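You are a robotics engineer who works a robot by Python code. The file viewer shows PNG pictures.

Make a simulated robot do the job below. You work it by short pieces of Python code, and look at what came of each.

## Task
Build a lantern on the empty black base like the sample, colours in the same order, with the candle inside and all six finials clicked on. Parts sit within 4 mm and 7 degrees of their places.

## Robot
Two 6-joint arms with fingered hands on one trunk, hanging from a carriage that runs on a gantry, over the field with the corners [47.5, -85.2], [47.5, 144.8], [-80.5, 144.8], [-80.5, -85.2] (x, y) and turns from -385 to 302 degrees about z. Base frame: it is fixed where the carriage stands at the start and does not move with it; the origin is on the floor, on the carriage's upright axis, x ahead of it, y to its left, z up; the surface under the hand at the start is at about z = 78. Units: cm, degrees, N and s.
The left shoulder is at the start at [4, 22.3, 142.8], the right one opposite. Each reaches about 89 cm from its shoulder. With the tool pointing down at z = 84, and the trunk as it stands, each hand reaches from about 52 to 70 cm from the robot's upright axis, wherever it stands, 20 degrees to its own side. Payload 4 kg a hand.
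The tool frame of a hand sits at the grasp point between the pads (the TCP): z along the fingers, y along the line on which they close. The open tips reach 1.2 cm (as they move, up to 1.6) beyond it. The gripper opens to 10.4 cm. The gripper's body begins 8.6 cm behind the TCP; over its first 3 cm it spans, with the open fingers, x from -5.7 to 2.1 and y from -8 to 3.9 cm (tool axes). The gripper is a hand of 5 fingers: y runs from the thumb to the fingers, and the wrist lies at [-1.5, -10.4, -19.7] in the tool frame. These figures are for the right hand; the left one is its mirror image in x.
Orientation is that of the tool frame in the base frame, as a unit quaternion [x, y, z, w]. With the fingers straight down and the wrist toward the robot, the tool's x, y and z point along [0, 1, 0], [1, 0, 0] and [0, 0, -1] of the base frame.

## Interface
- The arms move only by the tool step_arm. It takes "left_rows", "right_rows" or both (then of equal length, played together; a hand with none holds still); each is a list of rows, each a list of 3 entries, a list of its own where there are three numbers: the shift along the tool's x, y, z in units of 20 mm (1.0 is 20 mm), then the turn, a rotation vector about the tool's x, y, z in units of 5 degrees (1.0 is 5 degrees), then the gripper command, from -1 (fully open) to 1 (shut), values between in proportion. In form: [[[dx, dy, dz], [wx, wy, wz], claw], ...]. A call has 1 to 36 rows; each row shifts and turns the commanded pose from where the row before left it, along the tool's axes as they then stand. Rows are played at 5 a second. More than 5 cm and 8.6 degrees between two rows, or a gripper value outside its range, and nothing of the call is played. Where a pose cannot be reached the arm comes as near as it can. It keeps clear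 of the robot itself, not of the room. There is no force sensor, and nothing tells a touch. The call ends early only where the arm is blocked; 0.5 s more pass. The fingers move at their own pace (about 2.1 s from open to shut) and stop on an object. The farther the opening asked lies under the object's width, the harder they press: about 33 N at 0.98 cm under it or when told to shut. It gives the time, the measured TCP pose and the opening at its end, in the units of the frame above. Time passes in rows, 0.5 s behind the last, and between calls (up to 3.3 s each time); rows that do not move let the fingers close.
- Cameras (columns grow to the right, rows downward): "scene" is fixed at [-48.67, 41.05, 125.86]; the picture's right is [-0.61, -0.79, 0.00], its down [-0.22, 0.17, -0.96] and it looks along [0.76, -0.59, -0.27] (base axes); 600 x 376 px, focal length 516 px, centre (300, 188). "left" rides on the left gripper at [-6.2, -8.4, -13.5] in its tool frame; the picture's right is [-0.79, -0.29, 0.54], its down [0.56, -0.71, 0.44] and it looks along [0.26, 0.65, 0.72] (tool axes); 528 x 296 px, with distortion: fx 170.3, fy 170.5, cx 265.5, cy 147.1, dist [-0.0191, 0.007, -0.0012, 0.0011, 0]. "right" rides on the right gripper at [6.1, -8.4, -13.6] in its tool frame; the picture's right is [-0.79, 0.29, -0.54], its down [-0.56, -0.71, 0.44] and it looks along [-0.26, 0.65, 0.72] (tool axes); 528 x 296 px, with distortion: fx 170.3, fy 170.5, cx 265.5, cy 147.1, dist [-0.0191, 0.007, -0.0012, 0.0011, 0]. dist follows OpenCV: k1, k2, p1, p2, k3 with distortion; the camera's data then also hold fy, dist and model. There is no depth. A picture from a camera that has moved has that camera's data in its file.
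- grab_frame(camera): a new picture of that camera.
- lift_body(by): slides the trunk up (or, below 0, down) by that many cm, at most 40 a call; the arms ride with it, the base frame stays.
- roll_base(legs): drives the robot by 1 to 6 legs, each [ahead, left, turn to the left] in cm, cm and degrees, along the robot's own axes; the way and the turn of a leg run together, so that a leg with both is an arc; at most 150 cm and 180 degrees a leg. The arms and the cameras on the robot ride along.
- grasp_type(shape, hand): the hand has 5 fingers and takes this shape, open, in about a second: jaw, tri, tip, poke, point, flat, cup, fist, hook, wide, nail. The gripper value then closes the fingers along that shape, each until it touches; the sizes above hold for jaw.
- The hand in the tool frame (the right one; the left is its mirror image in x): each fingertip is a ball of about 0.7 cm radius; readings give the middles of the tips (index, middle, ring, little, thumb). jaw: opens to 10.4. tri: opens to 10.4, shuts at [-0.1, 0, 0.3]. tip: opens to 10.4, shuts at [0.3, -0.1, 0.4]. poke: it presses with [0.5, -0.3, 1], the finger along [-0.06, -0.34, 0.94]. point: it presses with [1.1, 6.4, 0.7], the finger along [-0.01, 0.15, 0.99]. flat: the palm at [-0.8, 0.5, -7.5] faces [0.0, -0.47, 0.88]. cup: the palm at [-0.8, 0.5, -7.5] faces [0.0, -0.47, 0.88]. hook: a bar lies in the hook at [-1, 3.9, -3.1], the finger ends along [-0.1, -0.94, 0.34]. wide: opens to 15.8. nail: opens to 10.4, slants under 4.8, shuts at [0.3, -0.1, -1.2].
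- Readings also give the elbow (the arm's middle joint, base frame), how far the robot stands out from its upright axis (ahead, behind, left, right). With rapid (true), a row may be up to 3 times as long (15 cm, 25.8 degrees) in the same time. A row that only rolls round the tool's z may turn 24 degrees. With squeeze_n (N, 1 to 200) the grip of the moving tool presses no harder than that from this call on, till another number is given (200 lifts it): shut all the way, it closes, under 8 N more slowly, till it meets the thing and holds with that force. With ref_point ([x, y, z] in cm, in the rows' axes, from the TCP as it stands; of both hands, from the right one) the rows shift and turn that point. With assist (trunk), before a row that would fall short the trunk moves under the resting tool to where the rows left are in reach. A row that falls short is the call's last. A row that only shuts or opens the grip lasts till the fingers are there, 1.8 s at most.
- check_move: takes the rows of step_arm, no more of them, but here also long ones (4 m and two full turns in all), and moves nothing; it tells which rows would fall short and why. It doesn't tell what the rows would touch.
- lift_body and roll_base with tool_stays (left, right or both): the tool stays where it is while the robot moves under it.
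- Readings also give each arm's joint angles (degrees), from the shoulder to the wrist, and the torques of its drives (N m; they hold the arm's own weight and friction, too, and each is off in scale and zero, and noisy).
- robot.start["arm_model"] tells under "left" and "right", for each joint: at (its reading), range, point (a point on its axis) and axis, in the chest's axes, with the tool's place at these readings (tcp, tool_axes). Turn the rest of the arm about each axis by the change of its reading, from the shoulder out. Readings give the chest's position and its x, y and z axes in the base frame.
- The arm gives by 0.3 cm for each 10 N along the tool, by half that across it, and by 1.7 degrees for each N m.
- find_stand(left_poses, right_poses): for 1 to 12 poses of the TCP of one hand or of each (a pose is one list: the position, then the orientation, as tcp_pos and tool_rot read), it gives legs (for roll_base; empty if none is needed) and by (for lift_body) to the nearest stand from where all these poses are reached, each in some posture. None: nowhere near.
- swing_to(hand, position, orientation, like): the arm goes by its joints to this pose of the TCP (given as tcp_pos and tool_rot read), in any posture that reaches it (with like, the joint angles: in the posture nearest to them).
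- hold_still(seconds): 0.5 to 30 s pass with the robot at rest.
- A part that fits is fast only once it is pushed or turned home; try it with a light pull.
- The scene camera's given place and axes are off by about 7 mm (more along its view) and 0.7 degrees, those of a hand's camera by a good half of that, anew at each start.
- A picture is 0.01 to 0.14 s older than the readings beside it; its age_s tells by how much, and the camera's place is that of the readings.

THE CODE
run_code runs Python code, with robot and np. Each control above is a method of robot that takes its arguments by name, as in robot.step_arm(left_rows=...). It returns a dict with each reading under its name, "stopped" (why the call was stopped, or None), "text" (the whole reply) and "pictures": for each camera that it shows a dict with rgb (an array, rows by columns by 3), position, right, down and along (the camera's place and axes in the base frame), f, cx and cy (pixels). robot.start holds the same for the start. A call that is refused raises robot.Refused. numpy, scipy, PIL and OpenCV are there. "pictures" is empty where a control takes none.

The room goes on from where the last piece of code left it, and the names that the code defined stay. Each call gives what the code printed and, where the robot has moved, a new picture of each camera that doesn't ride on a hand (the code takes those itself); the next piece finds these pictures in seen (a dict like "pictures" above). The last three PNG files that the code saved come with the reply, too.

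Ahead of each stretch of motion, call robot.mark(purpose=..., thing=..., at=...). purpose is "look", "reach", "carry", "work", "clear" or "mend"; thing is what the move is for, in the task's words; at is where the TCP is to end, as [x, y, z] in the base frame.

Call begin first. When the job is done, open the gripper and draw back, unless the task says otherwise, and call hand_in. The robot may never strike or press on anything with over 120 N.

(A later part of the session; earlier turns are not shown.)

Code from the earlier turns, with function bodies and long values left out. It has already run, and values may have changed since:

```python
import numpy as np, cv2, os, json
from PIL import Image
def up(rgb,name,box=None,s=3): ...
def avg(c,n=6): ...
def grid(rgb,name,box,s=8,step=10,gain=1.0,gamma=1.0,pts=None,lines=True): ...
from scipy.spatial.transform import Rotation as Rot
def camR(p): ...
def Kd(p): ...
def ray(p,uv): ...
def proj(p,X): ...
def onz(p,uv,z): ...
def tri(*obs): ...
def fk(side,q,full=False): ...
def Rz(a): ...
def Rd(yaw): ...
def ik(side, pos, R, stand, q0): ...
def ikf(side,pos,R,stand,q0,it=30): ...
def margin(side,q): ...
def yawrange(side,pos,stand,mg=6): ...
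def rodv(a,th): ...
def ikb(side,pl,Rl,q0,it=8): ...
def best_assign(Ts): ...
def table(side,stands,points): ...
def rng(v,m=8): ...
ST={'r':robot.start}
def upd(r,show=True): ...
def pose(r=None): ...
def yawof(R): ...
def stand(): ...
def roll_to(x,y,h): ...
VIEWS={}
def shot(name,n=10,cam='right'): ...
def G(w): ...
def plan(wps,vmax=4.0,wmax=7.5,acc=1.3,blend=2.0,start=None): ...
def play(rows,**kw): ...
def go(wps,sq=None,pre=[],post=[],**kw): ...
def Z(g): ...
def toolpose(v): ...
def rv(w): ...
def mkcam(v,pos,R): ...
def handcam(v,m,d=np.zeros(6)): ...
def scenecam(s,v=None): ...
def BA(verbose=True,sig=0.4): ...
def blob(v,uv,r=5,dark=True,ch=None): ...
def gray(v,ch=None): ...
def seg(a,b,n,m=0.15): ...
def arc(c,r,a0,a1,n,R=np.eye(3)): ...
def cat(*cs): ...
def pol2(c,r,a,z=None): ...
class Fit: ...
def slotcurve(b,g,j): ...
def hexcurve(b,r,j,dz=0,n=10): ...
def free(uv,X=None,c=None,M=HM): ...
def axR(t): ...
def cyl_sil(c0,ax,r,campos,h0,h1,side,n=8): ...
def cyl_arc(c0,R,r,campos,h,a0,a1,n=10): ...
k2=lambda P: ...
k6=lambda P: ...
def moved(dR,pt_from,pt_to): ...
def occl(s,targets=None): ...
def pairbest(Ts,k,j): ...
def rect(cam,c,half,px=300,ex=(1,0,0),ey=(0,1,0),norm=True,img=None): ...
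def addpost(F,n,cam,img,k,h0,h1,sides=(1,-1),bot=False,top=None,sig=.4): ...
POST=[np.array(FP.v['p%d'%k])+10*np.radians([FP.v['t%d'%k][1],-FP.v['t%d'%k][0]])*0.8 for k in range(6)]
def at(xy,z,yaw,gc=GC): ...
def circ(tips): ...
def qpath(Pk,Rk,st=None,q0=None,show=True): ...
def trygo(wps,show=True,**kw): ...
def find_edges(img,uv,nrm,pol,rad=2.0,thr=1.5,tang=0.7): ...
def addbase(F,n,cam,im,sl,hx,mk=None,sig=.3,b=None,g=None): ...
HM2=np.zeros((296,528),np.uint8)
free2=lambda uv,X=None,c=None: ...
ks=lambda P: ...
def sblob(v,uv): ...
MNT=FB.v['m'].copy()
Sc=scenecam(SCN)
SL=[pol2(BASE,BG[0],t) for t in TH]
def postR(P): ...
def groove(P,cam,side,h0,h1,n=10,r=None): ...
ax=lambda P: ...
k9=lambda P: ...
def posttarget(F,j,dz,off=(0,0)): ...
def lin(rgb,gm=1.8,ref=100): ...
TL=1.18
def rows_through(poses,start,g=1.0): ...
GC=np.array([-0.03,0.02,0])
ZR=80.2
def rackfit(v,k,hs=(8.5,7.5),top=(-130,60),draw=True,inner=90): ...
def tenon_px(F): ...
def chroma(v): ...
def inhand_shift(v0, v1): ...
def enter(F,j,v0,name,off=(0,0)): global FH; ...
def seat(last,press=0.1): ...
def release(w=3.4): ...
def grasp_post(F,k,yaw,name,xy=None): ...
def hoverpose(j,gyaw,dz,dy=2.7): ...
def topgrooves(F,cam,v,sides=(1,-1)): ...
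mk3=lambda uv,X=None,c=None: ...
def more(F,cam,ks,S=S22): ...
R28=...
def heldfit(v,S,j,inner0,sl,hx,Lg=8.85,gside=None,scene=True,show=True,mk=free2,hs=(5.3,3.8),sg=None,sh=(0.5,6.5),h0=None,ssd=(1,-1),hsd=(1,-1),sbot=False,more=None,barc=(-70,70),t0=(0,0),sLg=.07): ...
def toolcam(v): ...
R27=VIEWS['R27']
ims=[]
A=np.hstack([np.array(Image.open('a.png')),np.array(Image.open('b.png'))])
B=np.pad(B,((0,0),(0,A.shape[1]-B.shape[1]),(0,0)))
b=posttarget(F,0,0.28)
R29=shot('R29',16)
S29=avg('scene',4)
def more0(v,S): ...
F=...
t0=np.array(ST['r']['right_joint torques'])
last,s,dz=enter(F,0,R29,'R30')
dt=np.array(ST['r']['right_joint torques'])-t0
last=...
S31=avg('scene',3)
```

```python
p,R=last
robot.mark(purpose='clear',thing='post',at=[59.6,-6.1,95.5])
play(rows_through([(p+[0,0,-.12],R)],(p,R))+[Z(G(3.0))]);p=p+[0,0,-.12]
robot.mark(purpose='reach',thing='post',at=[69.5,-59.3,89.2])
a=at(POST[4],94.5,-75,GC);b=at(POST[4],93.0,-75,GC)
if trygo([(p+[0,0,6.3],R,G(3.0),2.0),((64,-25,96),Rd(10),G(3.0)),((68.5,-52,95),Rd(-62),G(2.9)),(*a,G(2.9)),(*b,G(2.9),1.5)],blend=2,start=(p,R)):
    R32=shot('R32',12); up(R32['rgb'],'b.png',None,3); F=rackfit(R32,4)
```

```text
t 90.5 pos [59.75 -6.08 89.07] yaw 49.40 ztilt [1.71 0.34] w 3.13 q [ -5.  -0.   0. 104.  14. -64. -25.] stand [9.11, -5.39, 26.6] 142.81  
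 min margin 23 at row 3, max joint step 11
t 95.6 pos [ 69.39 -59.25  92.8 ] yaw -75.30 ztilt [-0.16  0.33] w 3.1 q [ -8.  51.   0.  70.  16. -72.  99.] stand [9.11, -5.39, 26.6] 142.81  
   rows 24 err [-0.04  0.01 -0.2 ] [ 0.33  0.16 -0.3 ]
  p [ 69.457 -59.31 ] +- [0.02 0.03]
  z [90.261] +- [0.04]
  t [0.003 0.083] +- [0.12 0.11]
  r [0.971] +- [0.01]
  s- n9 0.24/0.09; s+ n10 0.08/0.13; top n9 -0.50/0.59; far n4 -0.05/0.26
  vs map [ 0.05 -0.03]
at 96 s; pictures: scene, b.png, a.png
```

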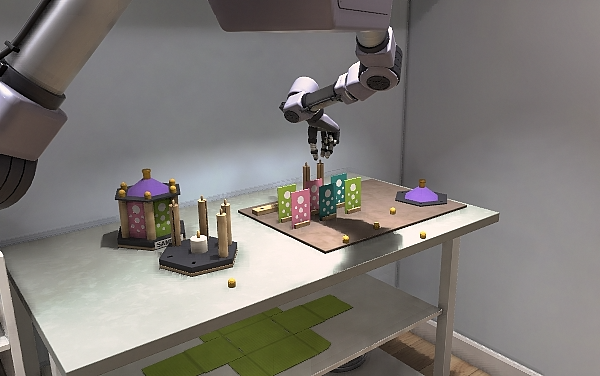

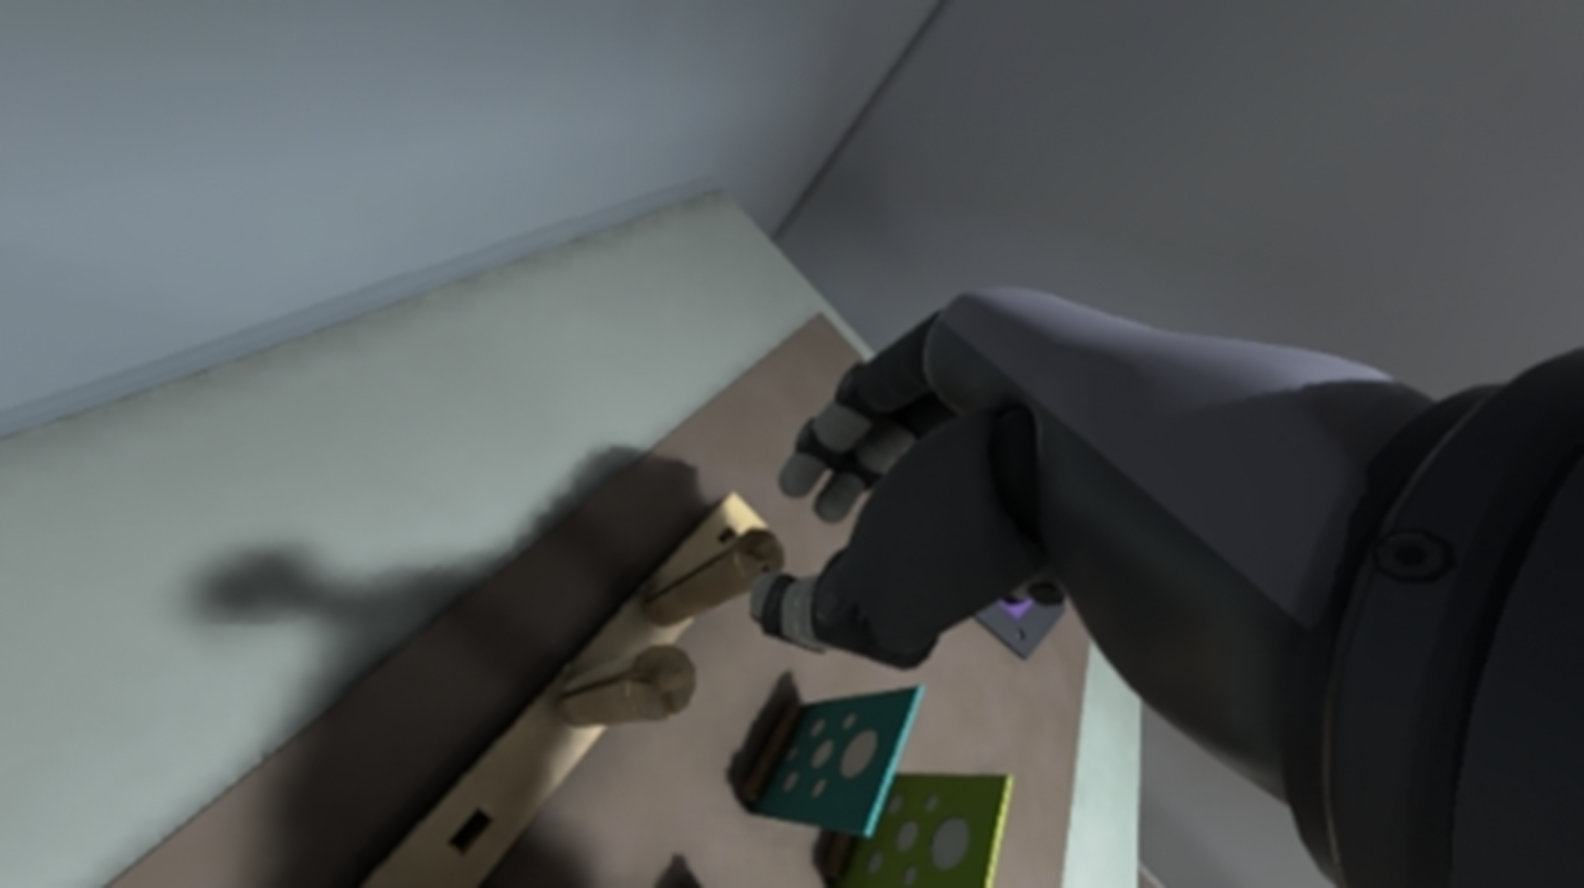

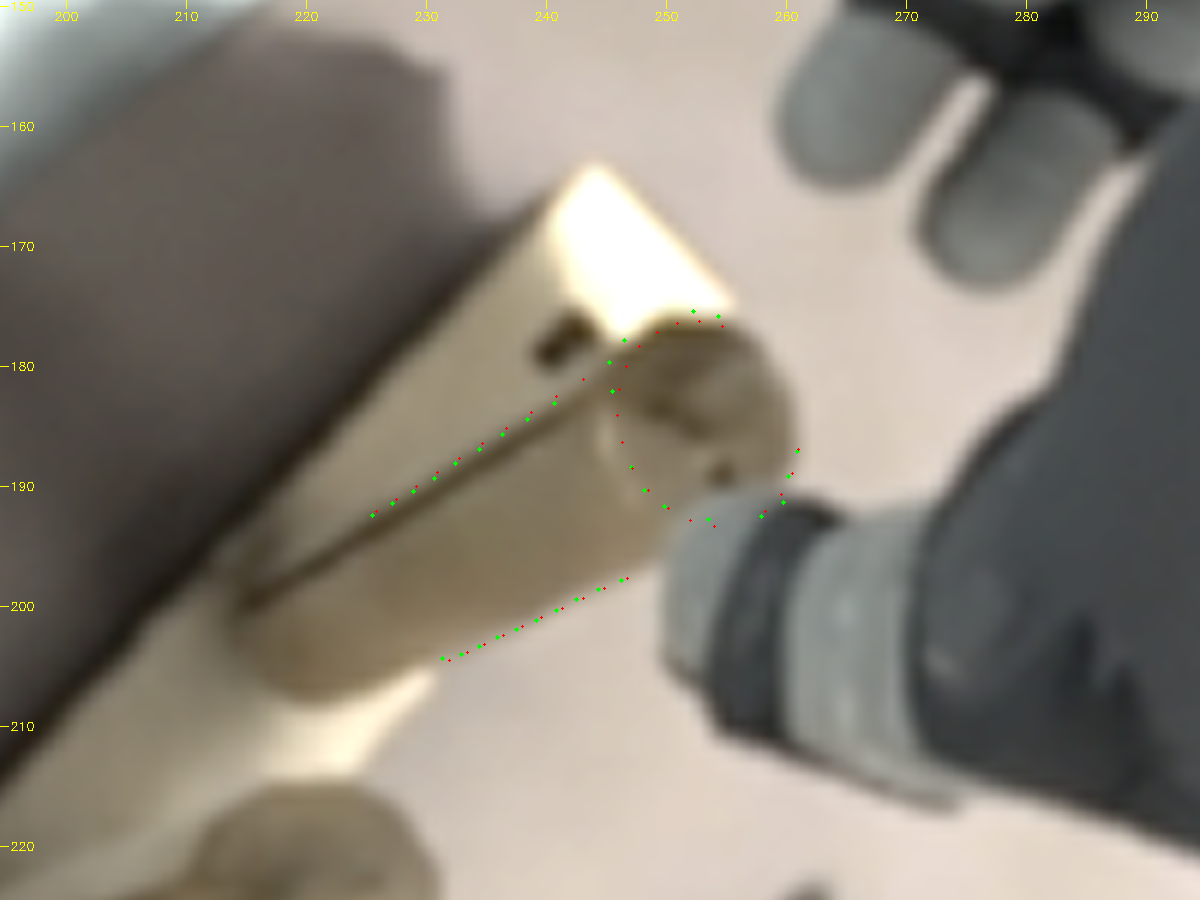

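```python
def grasp_post(F,k,yaw,name,xy=None,w=(3.4,3.1)):
    xy=F.v['p'] if xy is None else xy;a=at(xy,91.5,yaw,GC);b=at(xy,89.15,yaw,GC)
    go([(*a,G(w[0])),(*b,G(w[1]))],vmax=1.5,acc=0.8,blend=.5,start=(F.c['tp'],F.c['tR']),post=[Z(1.0)],sq=7)
    v=shot(name,10);cc=circ(v['tips']);c=handcam(v,MNT);print('  tips',v['tips'][[0,1,4]].tolist(),cc,c['tp'],c['tR'].T@(np.r_[xy,ZR]-c['tp']))
    return b,cc
FOOT=np.array([-.2,-.13,8.85]);AXT=np.array([-.15,-.12,8.55]);AXT/=np.linalg.norm(AXT)
(p,R),cc=grasp_post(F,4,-75,'R33',np.array([69.52,-59.33]),w=(2.7,2.6))
j=1;a=hoverpose(j,-75,11,1.0);b=hoverpose(j,-75,0.55,1.0);print(yawof(b[1]))
wps=[(p+[0,0,3.3],R,1.0,1.0),((73.8,-57.5,94),Rd(-72),1.0,2),((73,-45,96),Rd(-45),1.0,4),((61,-21,103),Rd(45),1.0,4),((55,-5,103),Rd(93),1.0,4),(*a,1.0,3),(*b,1.0,2.5)]
rows,Pk,Rk=plan(wps,blend=1.6,start=(p,R),wmax=8.3);print(len(rows));qpath(Pk,Rk,show='all')
grid(VIEWS['R33']['rgb'],'a.png',(205,150,295,240),10,gain=1.5,gamma=.75)
```

```text
t 98.3 pos [ 69.46 -59.42  89.23] yaw -74.71 ztilt [ 0.47 -0.05] w 1.51 q [ -3.  46.   0.  61.  10. -66.  96.] stand [9.11, -5.39, 26.6] 142.81  
   rows 5 err [-0.08 -0.12  0.08] [-0.05 -0.47  0.29]
  tips [[0.72, 1.54, 0.38], [-1.04, 1.43, 0.41], [-0.02, -1.54, 0.37]] (array([-0.07,  0.1 ]), np.float64(1.6426344541903655)) [ 69.56 -59.4   89.17] [-0.09 -0.09  8.97]
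98.58077596231324
34
[[  70  -59   89  -75   -2   46   60   10  -66   96   39]
 [  70  -59   90  -75   -3   46   62   11  -67   96   39]
 [  70  -59   91  -75   -4   48   64   13  -68   97   37]
 [  70  -59   92  -75   -6   49   67   14  -70   97   36]
 [  70  -59   92  -75   -6   50   68   15  -71   97   35]
 [  71  -59   93  -74   -2   49   66   13  -71   94   36]
 [  73  -58   94  -72    2   48   64   11  -71   91   37]
 [  74  -56   94  -69    2   47   66   11  -72   89   38]
 [  73  -53   95  -62   -2   47   75   11  -72   87   38]
 [  73  -49   95  -54   -5   47   82   10  -72   84   38]
 [  73  -45   96  -46   -7   46   88    9  -72   80   39]
 [  72  -43   97  -37  -11   47   94   10  -70   77   38]
 [  71  -41   97  -29  -16   49  100   12  -67   74   36]
 [  70  -39   98  -21  -19   51  105   13  -64   70   34]
 [  69  -36   99  -13  -22   53  109   14  -61   67   32]
 [  68  -34   99   -5  -25   55  112   16  -58   62   30]
 [  67  -32  100    4  -27   56  116   18  -55   57   28]
 [  65  -30  100   12  -28   57  118   20  -52   51   26]
 [  64  -28  101   20  -28   58  121   24  -51   44   23]
 [  63  -26  102   28  -28   57  124   28  -51   35   20]
 [  62  -23  102   36  -26   56  126   34  -53   25   18]
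 [  61  -21  103   44  -23   53  128   39  -56   14   16]
 [  60  -18  103   53  -17   46  129   44  -64    1   15]
 [  59  -16  103   61  -12   39  129   46  -72  -10   15]
 [  58  -13  103   69   -8   31  128   47  -80  -20   16]
 [  57  -10  103   77   -3   23  127   47  -89  -29   17]
 [  56   -8  103   85    1   16  126   46  -97  -38   18]
 [  55   -5  103   92    4    9  123   44 -104  -45   11]
 [  54   -3  102   97    6    3  120   40 -107  -52    8]
 [  54   -2  100   99    5    1  116   38 -105  -56   10]
 [  54   -2   97   99    4    1  113   38 -102  -58   13]
 [  54   -2   95   99    3    1  109   37  -98  -61   17]
 [  54   -2   93   99    3    1  106   37  -95  -64   20]
 [  54   -2   91   99    3    1  104   37  -93  -65   22]
 [  54   -2   91   99    3    1  103   37  -92  -66   23]] min margin 8 at row 28, max joint step 13
at 98 s; pictures: scene, a.png
```

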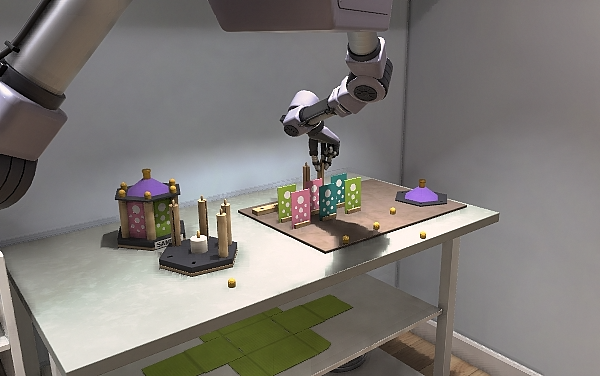

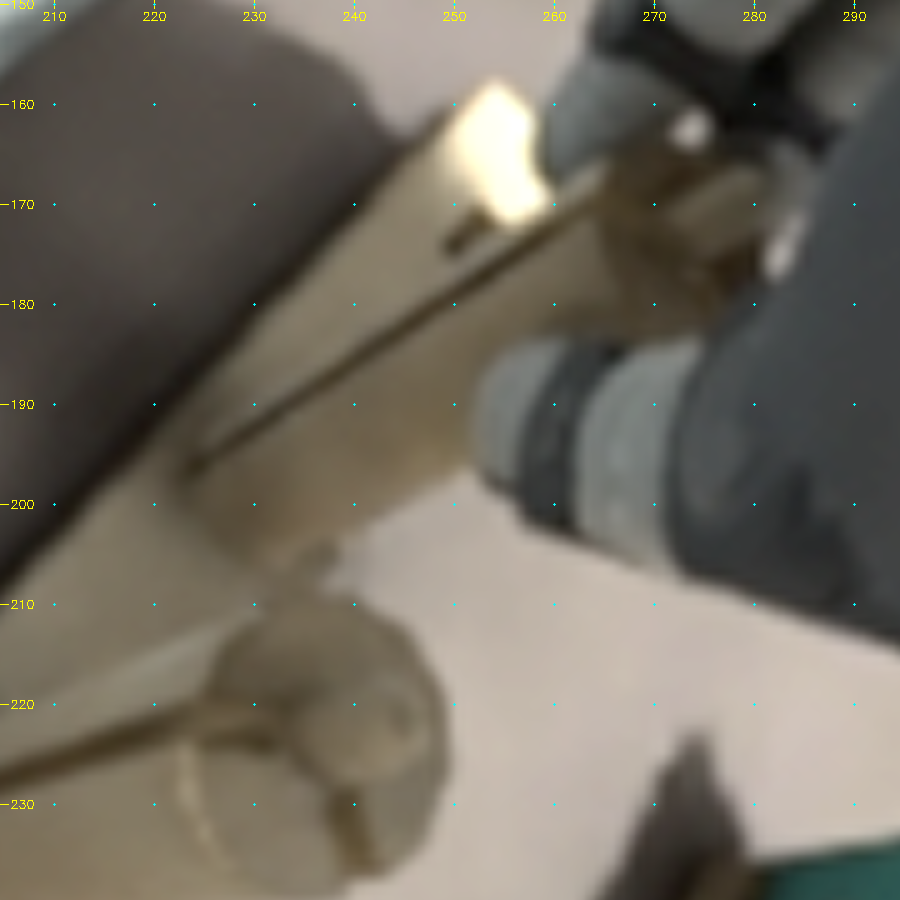

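```python
wps=[(p+[0,0,3.3],R,1.0,1.0),((73.8,-57.5,94),Rd(-72),1.0,2),((73,-45,96),Rd(-45),1.0,4),((61,-22,103.4),Rd(42),1.0,4),((55,-7,103.4),Rd(84),1.0,4),(a[0]-[0,0,2],a[1],1.0,3),(*b,1.0,2.5)]
robot.mark(purpose='carry',thing='post',at=[float(b[0][0]),float(b[0][1]),89.2])
if trygo(wps,blend=1.6,start=(p,R),wmax=8.3):
    R34=shot('R34',14);print(R34['tips'],circ(R34['tips'])); S34=avg('scene',4)
    grid(R34['rgb'],'a.png',(100,100,340,296),6,gain=1.6,gamma=0.75); grid(S34['rgb'],'b.png',(145,170,235,270),12,gain=1.1,gamma=0.8)
```

```text
min margin 11 at row 28, max joint step 14
t 105.4 pos [53.76 -1.84 90.69] yaw 98.72 ztilt [-0.96  0.5 ] w 1.43 q [  3.  -0.   0. 103.  36. -92. -66.] stand [9.11, -5.38, 26.6] 142.81  
   rows 33 err [-0.23 -0.05 -0.2 ] [-0.14 -0.16  0.14]
[[ 0.72  1.54  0.38]
 [-1.04  1.43  0.41]
 [-2.71 -0.53 -6.48]
 [-4.3  -0.84 -6.96]
 [-0.09 -1.42  0.26]] (array([-0.08,  0.17]), np.float64(1.5874969951796098))
at 105 s; pictures: scene, a.png, b.png
```

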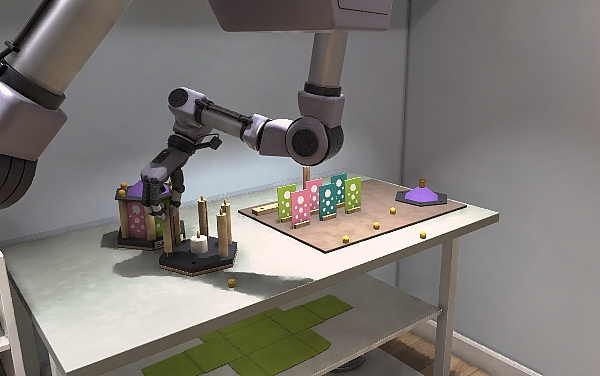

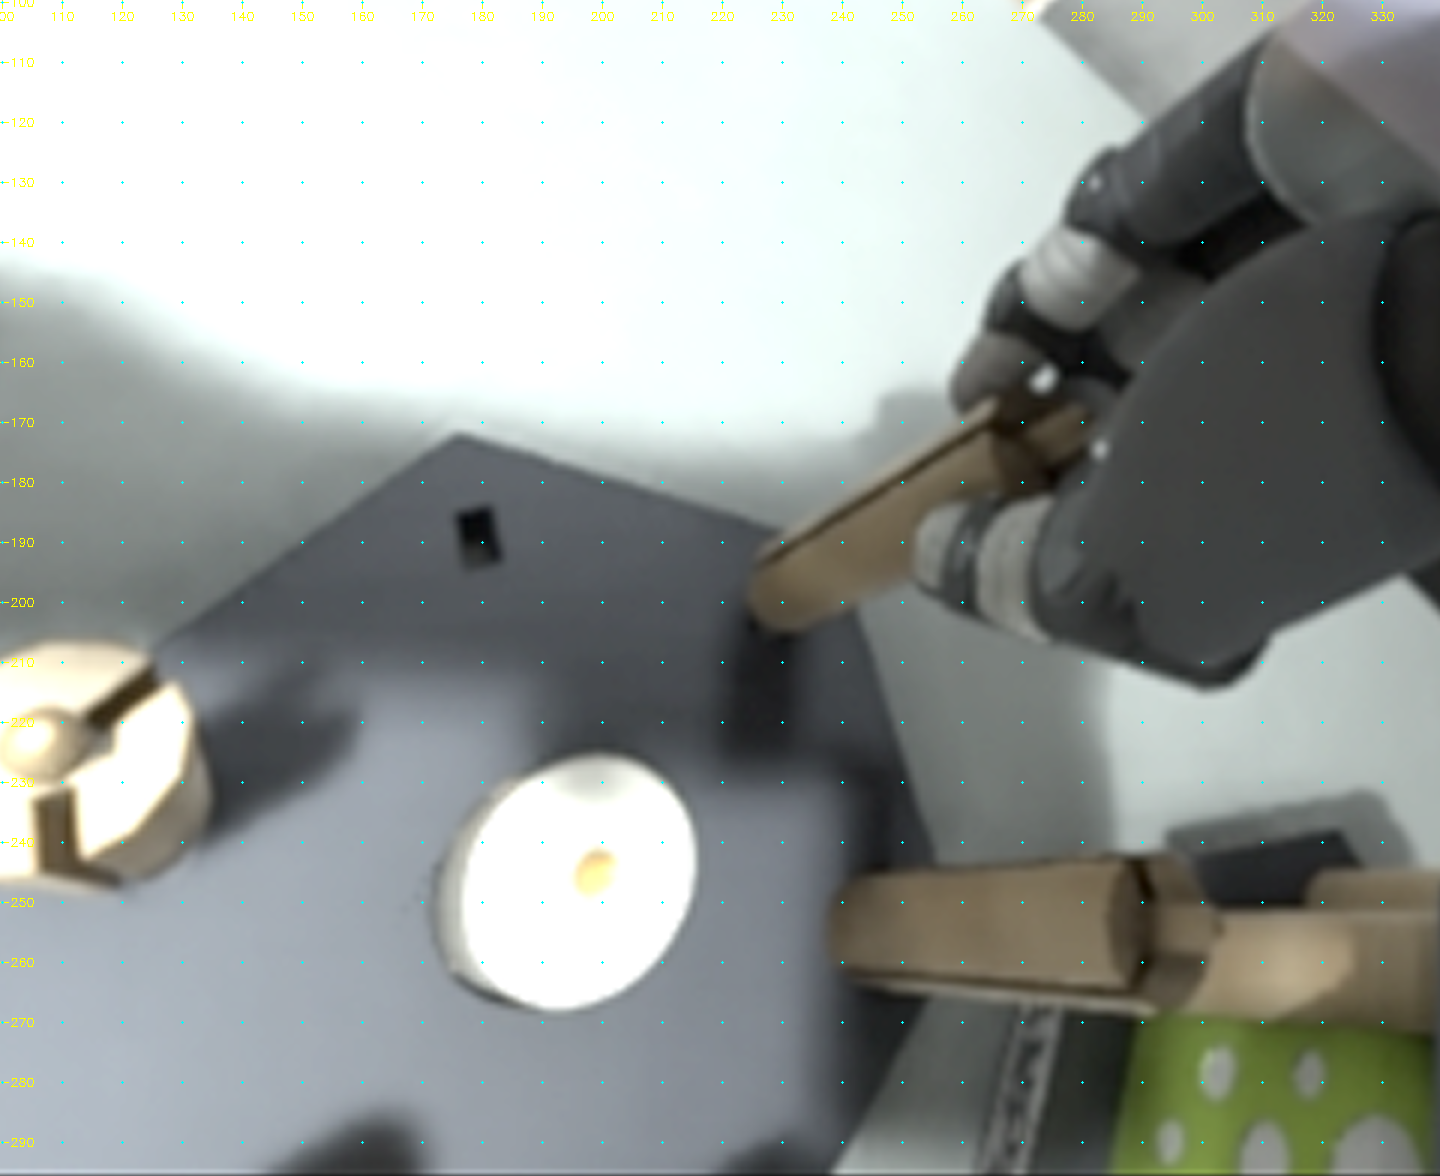

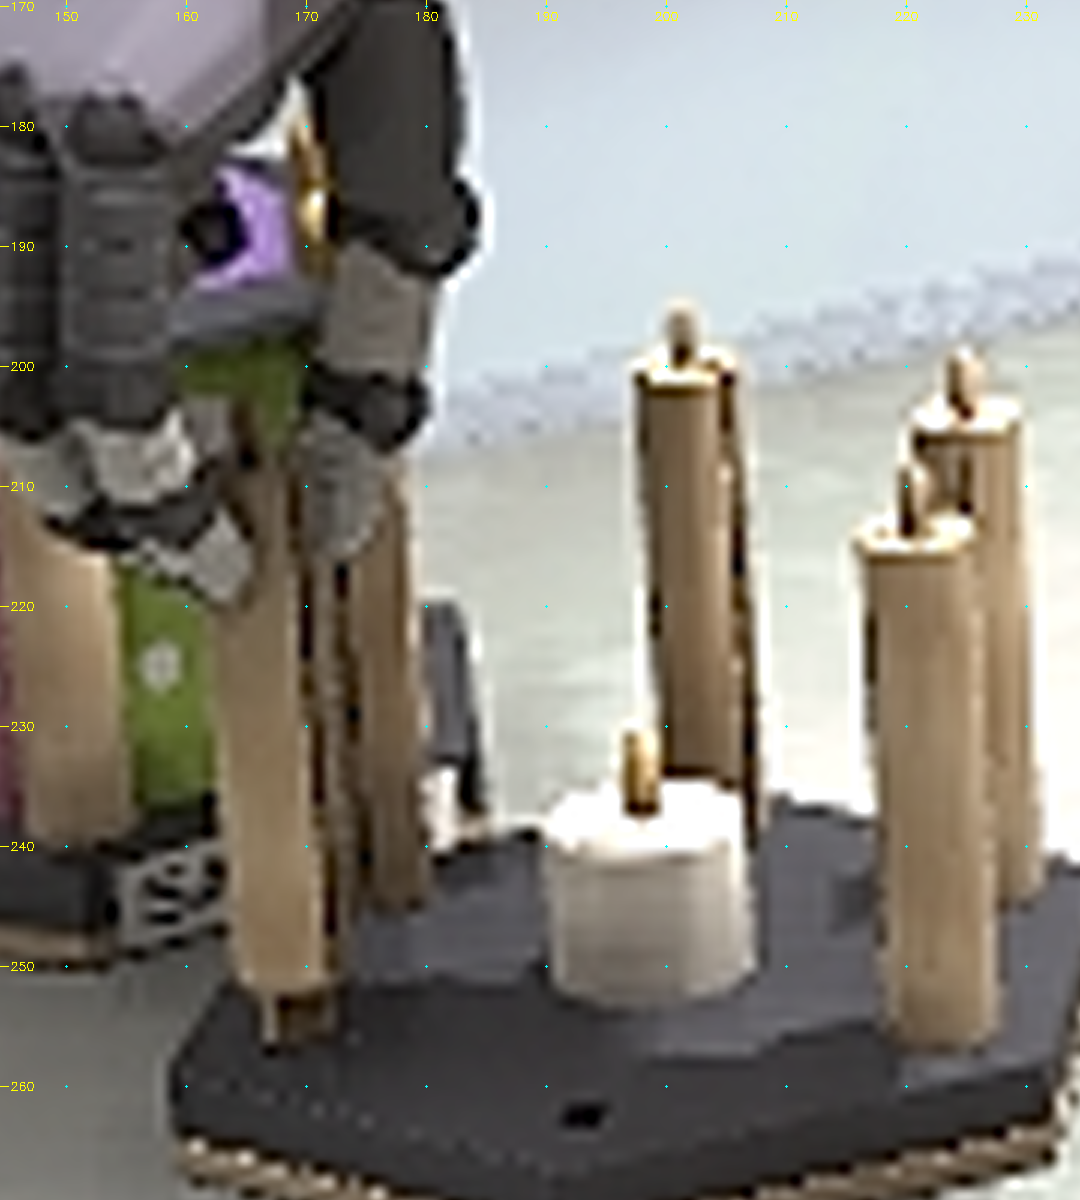

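```python
HM3=HM2.copy();cv2.fillPoly(HM3,[np.array([(230,240),(340,238),(340,272),(230,270)]),np.array([(90,203),(135,203),(138,250),(90,250)])],1)
def more1(v,S):
    def more(F,cam,ks):
        ax=lambda P:axR(P['t'])[:,2]
        F.edge('Hsil-',cam,lambda P:cyl_sil(P['h'],ax(P),P['r'][0]+.02,v['position'],1.5,7,-1,10),chroma(v),-1,thr=.7,sig=.6)
        F.edge('Hsil-b',cam,lambda P:cyl_sil(P['h'],ax(P),P['r'][0]+.02,v['position'],.05,.6,-1,3),lin(v['rgb']),thr=.7,sig=.4)
        F.edge('Ssil-',ks,lambda P:cyl_sil(P['h'],ax(P),1.07,Sc['position'],.2,3.2,-1,10),lin(S['rgb'],1.5),thr=3,sig=.3)
        F.edge('Ssil-g',ks,lambda P:cyl_sil(P['h'],ax(P),1.06,Sc['position'],3.6,7,-1,10),lin(gray(S,(1,0,0)),1.5),-1,thr=3,sig=.4)
        F.edge('Sbot',ks,lambda P:cyl_arc(P['h'],axR(P['t']),1.06,Sc['position'],0,-60,20,7),lin(S['rgb'],1.5),thr=4,sig=.4)
    return more
F=heldfit(R34,S34,1,262,[2],[0,1,2,5],Lg=8.84,gside=-1,sg=-1,sh=(.8,7),hs=(6.0,3.8),mk=mk3,h0=SL[1]+[-.15,0,1.6],ssd=(),hsd=(1,),more=more1(R34,S34),barc=(-20,70))
F.draw(R34,'a.png',(205,160,295,225),14,1.5,.75,'H');F.draw(S34,'b.png',(150,200,190,262),18,1.3,.8,'S')
print(tenon_px(F));print(gray(S34)[249:260,162:177].round(0).astype(int))
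```

```text
d [ 0.037  0.027  0.051 -0.002 -0.013  0.009] +- [0.02 0.02 0.03 0.09 0.09 0.09]
  h [53.517 -1.624 81.939] +- [0.02 0.02 0.03]
  t [-0.199  1.622] +- [0.31 0.29]
  y [263.528] +- [1.12]
  r [1.06] +- [0.]
  rs [1.045] +- [0.01]
  Hs2 n12 -0.06/0.13; Hh0 n5 0.01/0.08; Hh1 n8 -0.03/0.07; Hh2 n6 -0.02/0.07; Hh5 n3 -0.02/0.09; Hsil+ n10 -0.03/0.36; Hbot n12 -0.01/0.16; Hgr n10 0.05/0.14; Sgr n16 -0.16/0.14; Hsil- n10 0.02/0.21; Hsil-b n3 0.07/0.06; Ssil- n10 -0.09/0.19; Ssil-g n10 -0.20/0.26; Sbot n7 0.14/0.12
  tipres [ 0.2   0.4  -0.86] in tool [0.02 0.08 8.78] tenon tip - slot [-0.55  0.16  0.45] yaw err 1.2 tilt [-0.2   1.62]
[[171.75, 254.37], [172.63, 255.23], [166.71, 255.53], [167.57, 256.4]]
[[ 47  49  73  90  78  78  78  78  88  93  31  42  47  44  48]
 [ 55  48  66  95  83  81  81  81  92  96  27  37  48  44  46]
 [ 56  52  41 111  88  88  87  87 101 102  62  39  29  49  38]
 [ 60  20  19  39  65  75  68  70  60  37  33   9  21  24  19]
 [ 43  26  30  25  35  68   4   9  14  10  29  13  23  20  23]
 [ 21  28  32  29  19  78  12  25  21  19  44  14  23  22  22]
 [ 28  32  32  31  21  79  22  28  29  33  39  13  20  22  24]
 [ 30  31  29  28  24  79  26  35  24  15  17  18  39  23  25]
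 [ 31  32  31  30  30   2  16  13  24  27  23  20  24  26  27]
 [ 31  31  32  28  30  32  32  26  27  28  31  23  27  28  28]
 [ 28  30  34  29  30  33  33  30  30  31  36  27  31  31  33]]
at 105 s; pictures: a.png, b.png
```

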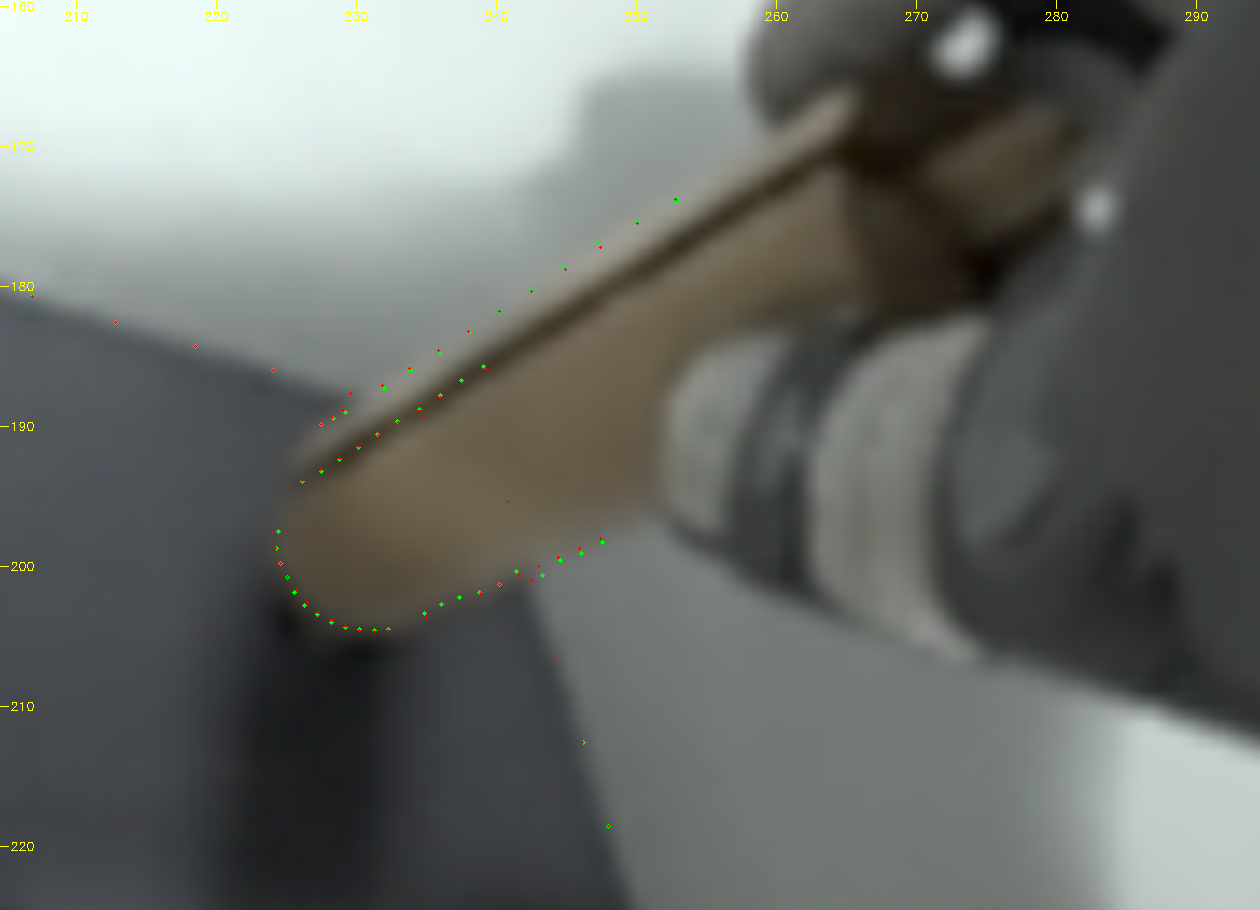

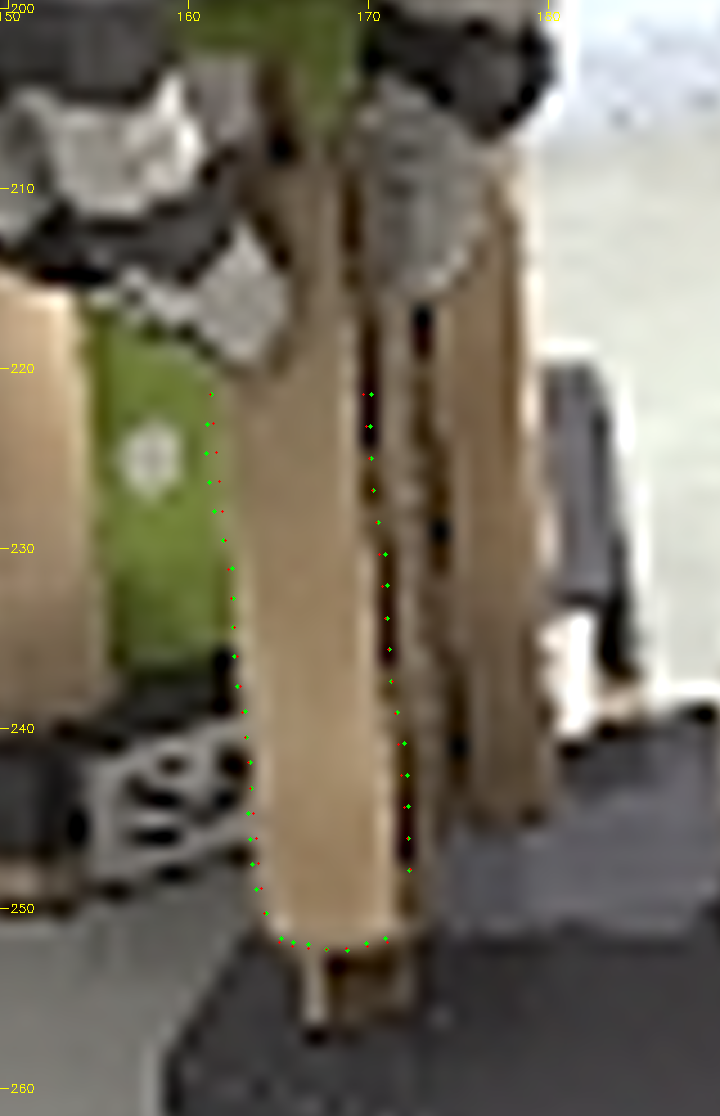

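```python
b=posttarget(F,1,0.3)
go([(*b,1.0)],vmax=0.5,wmax=1.7,acc=0.3,start=(F.c['tp'],F.c['tR']))
R35=shot('R35',14);print(R35['tips'],circ(R35['tips'])); S35=avg('scene',4)
F=heldfit(R35,S35,1,262,[2],[0,1,2,5],Lg=8.8,gside=-1,sg=-1,sh=(.8,7),hs=(6.0,3.8),mk=mk3,h0=SL[1]+[0,0,1.48],ssd=(),hsd=(1,),more=more1(R35,S35),barc=(-20,70))
print('pose err',F.c['tp']-b[0],np.degrees(Rot.from_matrix(F.c['tR']@b[1].T).as_rotvec()))
F.draw(R35,'a.png',(205,160,295,225),14,1.5,.75,'H');F.draw(S35,'b.png',(150,200,190,262),18,1.3,.8,'S')
print(tenon_px(F));print(gray(S35)[249:260,162:177].round(0).astype(int))
```

```text
t 106.2 pos [54.11 -2.04 90.75] yaw 97.57 ztilt [0.87 0.75] w 1.43 q [  2.  -0.   0. 104.  35. -90. -66.] stand [9.11, -5.38, 26.6] 142.81  
   rows 3 err [ 0.16 -0.07  0.19] [ 0.07 -0.11  0.1 ]
[[ 0.72  1.54  0.38]
 [-1.04  1.43  0.41]
 [-2.71 -0.53 -6.48]
 [-4.3  -0.84 -6.96]
 [-0.09 -1.42  0.26]] (array([-0.08,  0.17]), np.float64(1.5874969951796098))
  d [-0.028  0.017 -0.07  -0.023  0.048 -0.015] +- [0.02 0.02 0.03 0.09 0.09 0.08]
  h [54.127 -1.815 81.832] +- [0.02 0.02 0.03]
  t [-0.335  0.15 ] +- [0.33 0.31]
  y [262.992] +- [1.13]
  r [1.061] +- [0.]
  rs [1.045] +- [0.01]
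  Hs2 n12 -0.18/0.20; Hh0 n5 -0.09/0.07; Hh1 n9 -0.07/0.09; Hh2 n7 -0.02/0.11; Hh5 n3 -0.08/0.14; Hsil+ n10 -0.11/0.30; Hbot n11 -0.06/0.37; Hgr n10 0.08/0.17; Sgr n16 -0.24/0.14; Hsil- n9 0.05/0.30; Hsil-b n3 -0.01/0.02; Ssil- n10 -0.13/0.13; Ssil-g n10 -0.37/0.39; Sbot n7 0.10/0.07
  tipres [-0.24  1.14 -0.24] in tool [0.02 0.1  8.78] tenon tip - slot [ 0.09 -0.04  0.34] yaw err 0.7 tilt [-0.33  0.15]
pose err [ 0.09 -0.04  0.05] [ 0.01 -0.03  0.1 ]
[[171.39, 253.69], [172.24, 254.61], [166.36, 254.82], [167.2, 255.75]]
[[ 47  37  98  83  82  80  77  79  82 108  13  52  24  30  31]
 [ 56  44  81  91  84  84  79  78  84 105  18  49  25  30  30]
 [ 56  51  43  92  95  97  92  91  96  79   8  20  25  28  29]
 [ 61  19  25  16  44  27  31  25  19  24  33  17  28  28  29]
 [ 42  25  32  26  46  40  23  22  32  39  24  18  26  27  28]
 [ 21  28  31  26  40  42  39  39  37  39  24  17  25  26  28]
 [ 29  31  31  28  33  41  46  47  47  45  25  19  24  26  27]
 [ 31  31  27  29  28  22  20   2   0   0   4  22  43  25  28]
 [ 31  31  30  29  31   6  14  22  26  33  28  26  27  29  30]
 [ 29  30  28  29  32  34  36  32  33  33  29  26  30  31  32]
 [ 24  29  28  29  30  32  34  30  31  32  38  31  34  35  36]]
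at 106 s; pictures: scene, a.png, b.png
```

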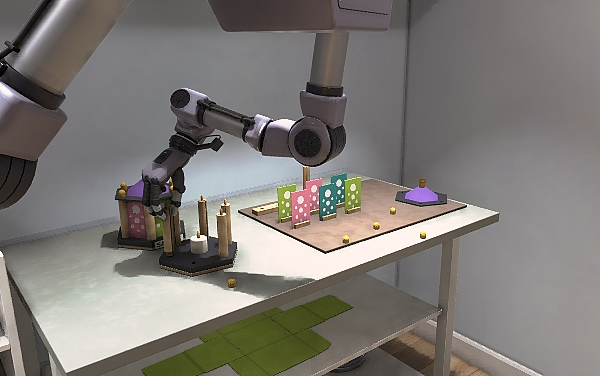

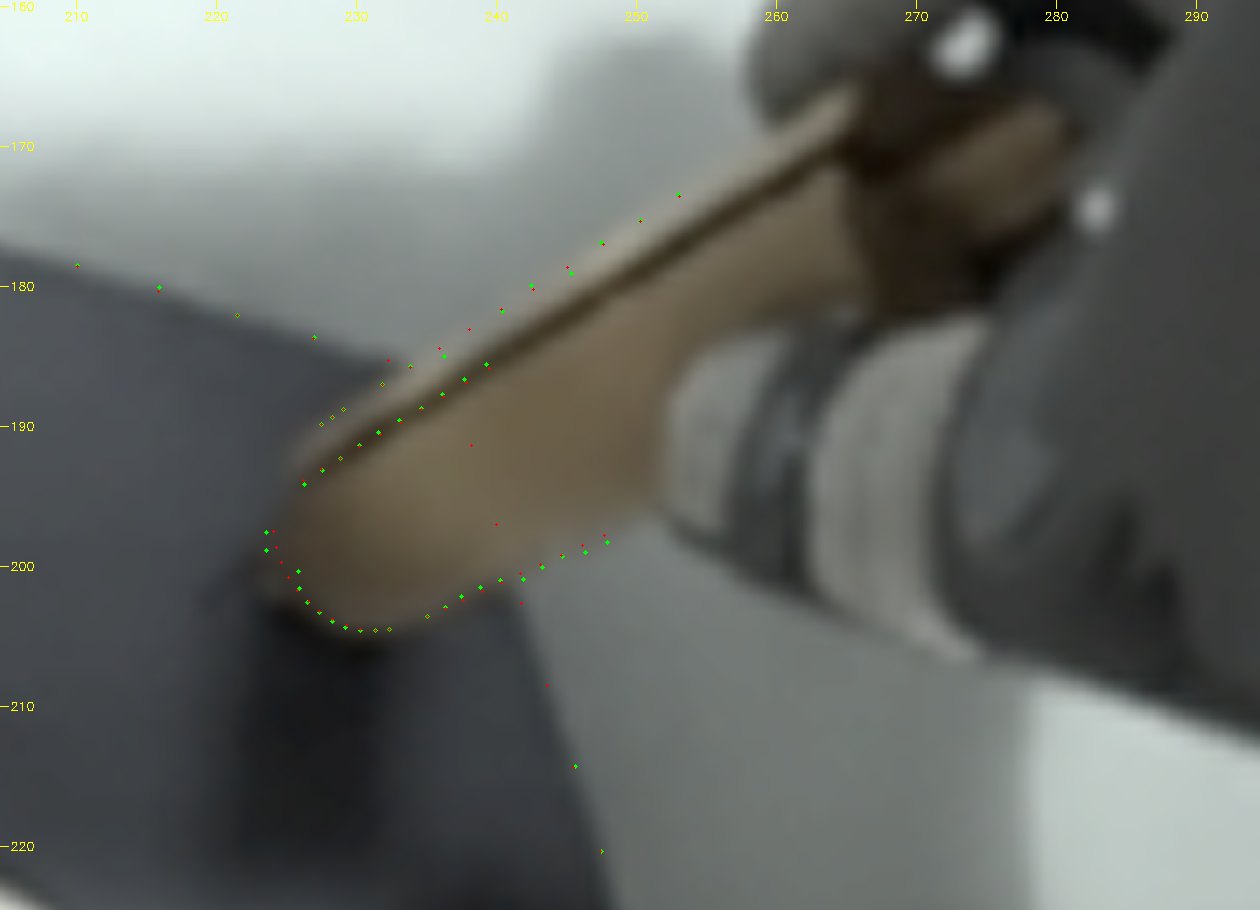

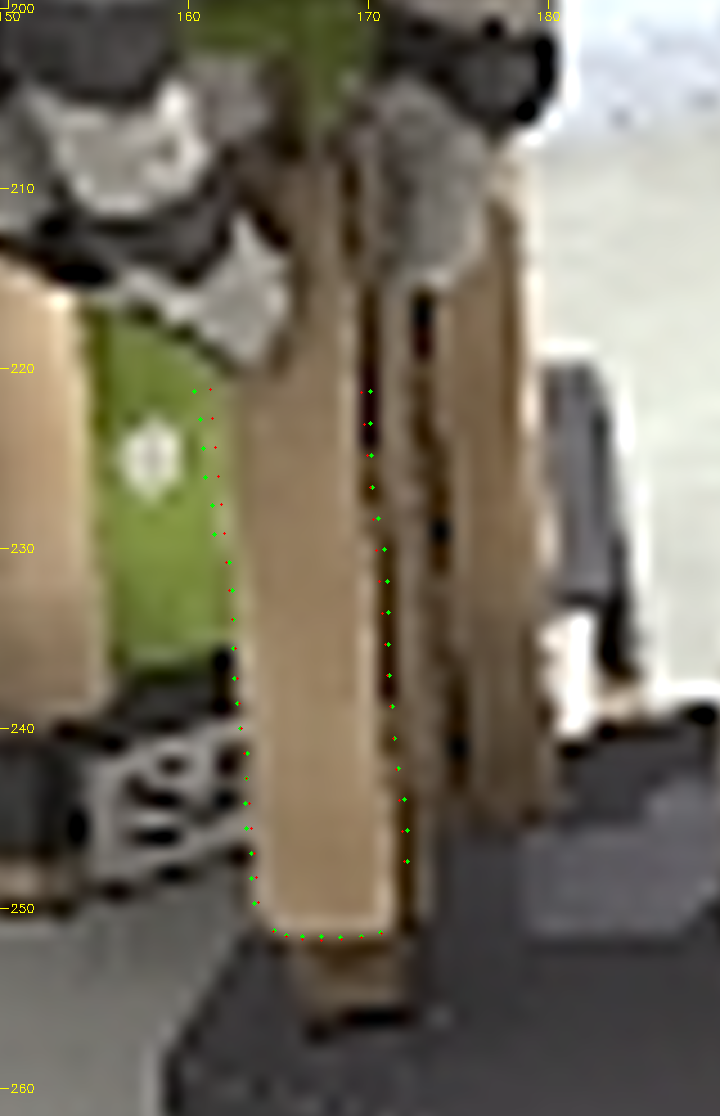

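```python
F.v['h']=F.v['h']+[.005,.025,0]
t0=np.array(ST['r']['right_joint torques'])
last,s,dz=enter(F,1,R35,'R36')
dt=np.array(ST['r']['right_joint torques'])-t0
if s>-0.45 and dz<0.2 and dt[3]>-1.2 and dt[5]>-.3: last=seat(last,.12)
S37=avg('scene',3)
grid(S37['rgb'],'b.png',(150,200,200,264),16,gain=1.3,gamma=.8,pts=proj(Sc,np.r_[[SL[1]+[0,0,11.35]],cyl_arc(SL[1],np.eye(3),1.06,Sc['position'],0,-90,90,5)[0]]))
```

```text
t 107.5 pos [53.95 -1.93 89.85] yaw 96.88 ztilt [1.2  0.99] w 1.43 q [  1.  -0.   0. 103.  35. -88. -67.] stand [9.11, -5.39, 26.6] 142.81  
  tips [[0.72, 1.54, 0.38], [-1.04, 1.43, 0.41], [-0.09, -1.42, 0.26]] foot shift px -0.09 pose err [-0.04  0.12  0.  ] torques [6.97, 0.13, 0.67, 9.1, -0.05, 0.61, 0.05] [7.15, -0.52, 0.58, 9.58, -0.08, 0.62, -0.02]
t 108.8 pos [54.09 -1.92 89.13] yaw 96.77 ztilt [1.2 1.1] w 1.42 q [  1.  -0.   0. 102.  35. -87. -68.] stand [9.11, -5.38, 26.6] 142.82  
  torques [5.77, 0.22, 0.66, 7.48, -0.25, 0.06, 0.04] tips [[0.71, 1.57, 0.4], [-1.04, 1.43, 0.41], [-0.09, -1.42, 0.26]]
at 109 s; pictures: scene, b.png
```

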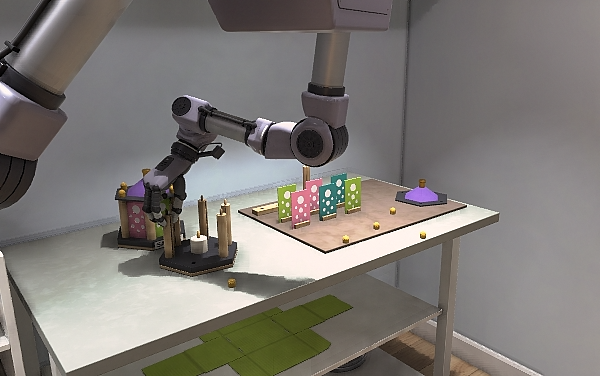

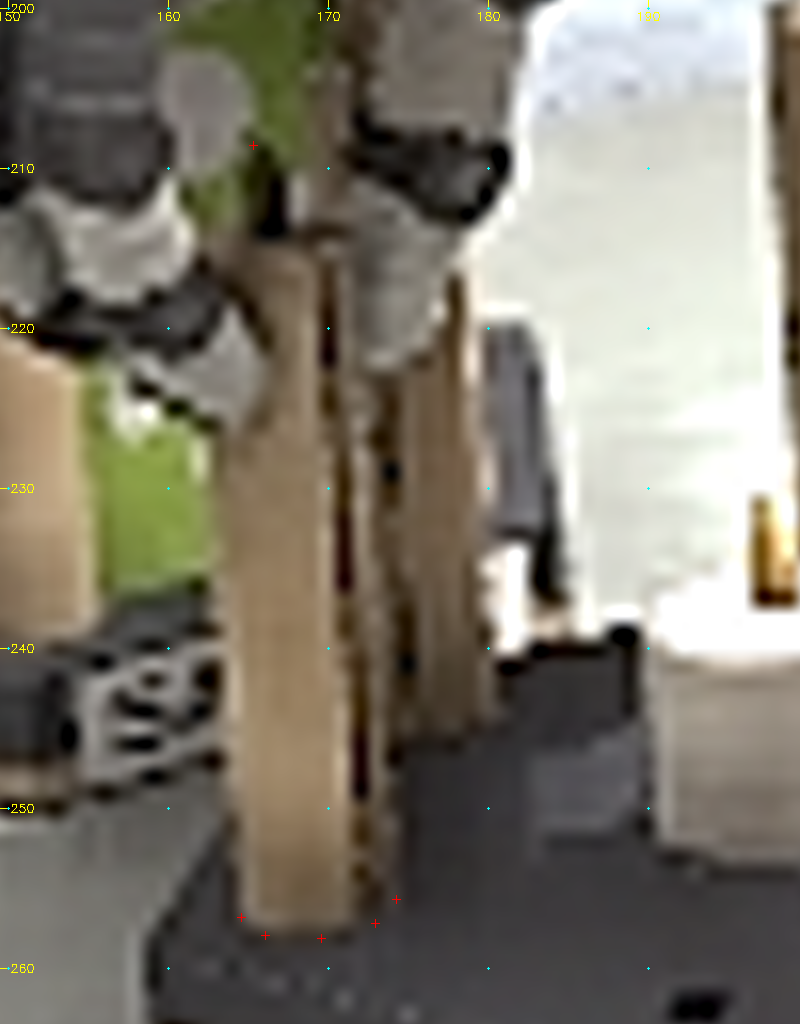

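```python
p,R=last
for gy in (-115,-120,-125,-130):
    a=at(POST[3],94.5,gy,GC);b=at(POST[3],89.1,gy,GC)
    rows,Pk,Rk=plan([(p+[0,0,5.5],R,G(3.2),2.0),((58,-20,95),Rd(20),G(3.4)),((67,-43,95),Rd(-80),G(3.4)),(*a,G(3.4)),(*b,G(3.4),1.5)],blend=2,start=(p,R),wmax=8.3)
    print(gy,len(rows));m,q=qpath(Pk,Rk);print(q)
    a2=hoverpose(2,gy,4,1.0);b2=hoverpose(2,gy,-1.2,1.0)
    wps=[(b[0]+[0,0,3.3],b[1],1.0,1.0),((68,-42,94),Rd(-85),1.0,4),((55,-26,94.5),Rd(0),1.0,4),((43,-18,94.5),Rd(55),1.0,4),((42,-9,94.5),Rd(90),1.0,4),(*a2,1.0,3),(*b2,1.0,2.0)]
    rows,Pk,Rk=plan(wps,blend=1.6,start=b,wmax=8.3);print(len(rows),yawof(b2[1]));m,q=qpath(Pk,Rk,q0=q,show='all' if gy==-120 else True);print(q)
```

```text
-115 35
 min margin 14 at row 28, max joint step 10
[ 20.94  36.29   0.    41.48   2.3  -88.07 119.96]
38 118.58077596231324
 min margin 6 at row 34, max joint step 10
[  -2.83   -0.29    0.    106.21   38.52 -102.58  -82.68]
-120 36
 min margin 13 at row 29, max joint step 10
[ 25.04  35.87   0.    35.58   1.76 -88.09 122.63]
38 113.58077596231323
[[  69  -54   89 -120   25   36   36    2  -88  123   21]
 [  69  -54   90 -120   24   36   38    3  -90  123   23]
 [  69  -54   91 -120   22   37   42    4  -92  123   23]
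 [  69  -54   92 -120   21   38   46    5  -95  123   20]
 [  69  -53   92 -119   19   39   49    6  -97  123   18]
 [  69  -52   93 -115   15   38   56    6  -98  122   17]
 [  69  -50   93 -108   11   37   65    5 -100  119   15]
 [  69  -47   93 -100    7   36   74    3 -100  116   15]
 [  68  -44   94  -92    4   34   80    0 -100  111   15]
 [  68  -42   94  -83    1   32   86   -3  -99  106   16]
 [  66  -40   94  -75   -3   31   92   -5  -97  101   18]
 [  65  -39   94  -67   -7   31   98   -6  -94   96   21]
 [  64  -37   94  -59  -11   30  102   -8  -91   91   24]
 [  63  -36   94  -51  -15   29  107   -9  -87   86   28]
 [  61  -34   94  -42  -18   28  110  -10  -83   81   32]
 [  60  -32   94  -34  -21   27  114  -10  -79   75   30]
 [  59  -31   94  -26  -24   26  116  -10  -74   69   28]
 [  58  -29   94  -18  -27   25  119  -10  -70   62   25]
 [  56  -28   94  -10  -29   24  121   -8  -66   55   23]
 [  55  -26   94   -1  -31   24  123   -6  -63   47   21]
 [  53  -25   94    7  -34   23  126   -3  -60   39   18]
 [  52  -24   94   15  -36   23  128    0  -57   31   16]
 [  50  -23   94   23  -38   22  130    4  -55   21   14]
 [  48  -21   94   32  -40   22  132    9  -54   12   12]
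 [  46  -20   94   40  -41   21  134   15  -54    1   10]
 [  45  -19   94   48  -42   20  136   20  -55   -9    8]
 [  43  -18   94   56  -42   18  137   25  -58  -19    7]
 [  43  -16   94   64  -37   15  137   29  -65  -29    7]
 [  42  -13   94   73  -33   11  136   32  -73  -39    8]
 [  42  -11   94   81  -29    7  135   34  -81  -47    9]
 [  42   -9   94   88  -24    3  133   34  -88  -55   11]
 [  43   -8   94   95  -20    2  130   36  -93  -59   14]
 [  45   -7   94  101  -14    2  126   38  -98  -63   17]
 [  46   -6   94  107   -9    1  122   39 -102  -67   13]
 [  47   -5   94  112   -5    0  118   40 -106  -71    9]
 [  48   -4   93  114   -4    0  114   39 -105  -74   10]
 [  48   -4   91  114   -4    0  111   39 -102  -77   13]
 [  48   -4   90  114   -4    0  109   38 -100  -78   15]
 [  48   -4   89  114   -4    0  108   38  -99  -79   16]] min margin 7 at row 26, max joint step 10
[ -4.38  -0.05   0.   107.74  38.34 -99.48 -78.77]
-125 36
 min margin 12 at row 29, max joint step 10
[ 30.42  35.44   0.    27.36   0.6  -86.77 125.22]
38 108.58077596231321
 min margin 7 at row 27, max joint step 10
[ -5.93  -0.     0.   109.19  37.76 -96.39 -74.95]
-130 37
 min margin -4 at row 37, max joint step 12
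[ 40.59  34.9    0.    10.71  -3.2  -80.64 127.82]
38 103.58077596231323
 min margin -13 at row 1, max joint step 26
[ -7.47  -0.16   0.   110.56  36.8  -93.33 -71.22]
at 109 s; pictures: none, as the robot has not moved
```

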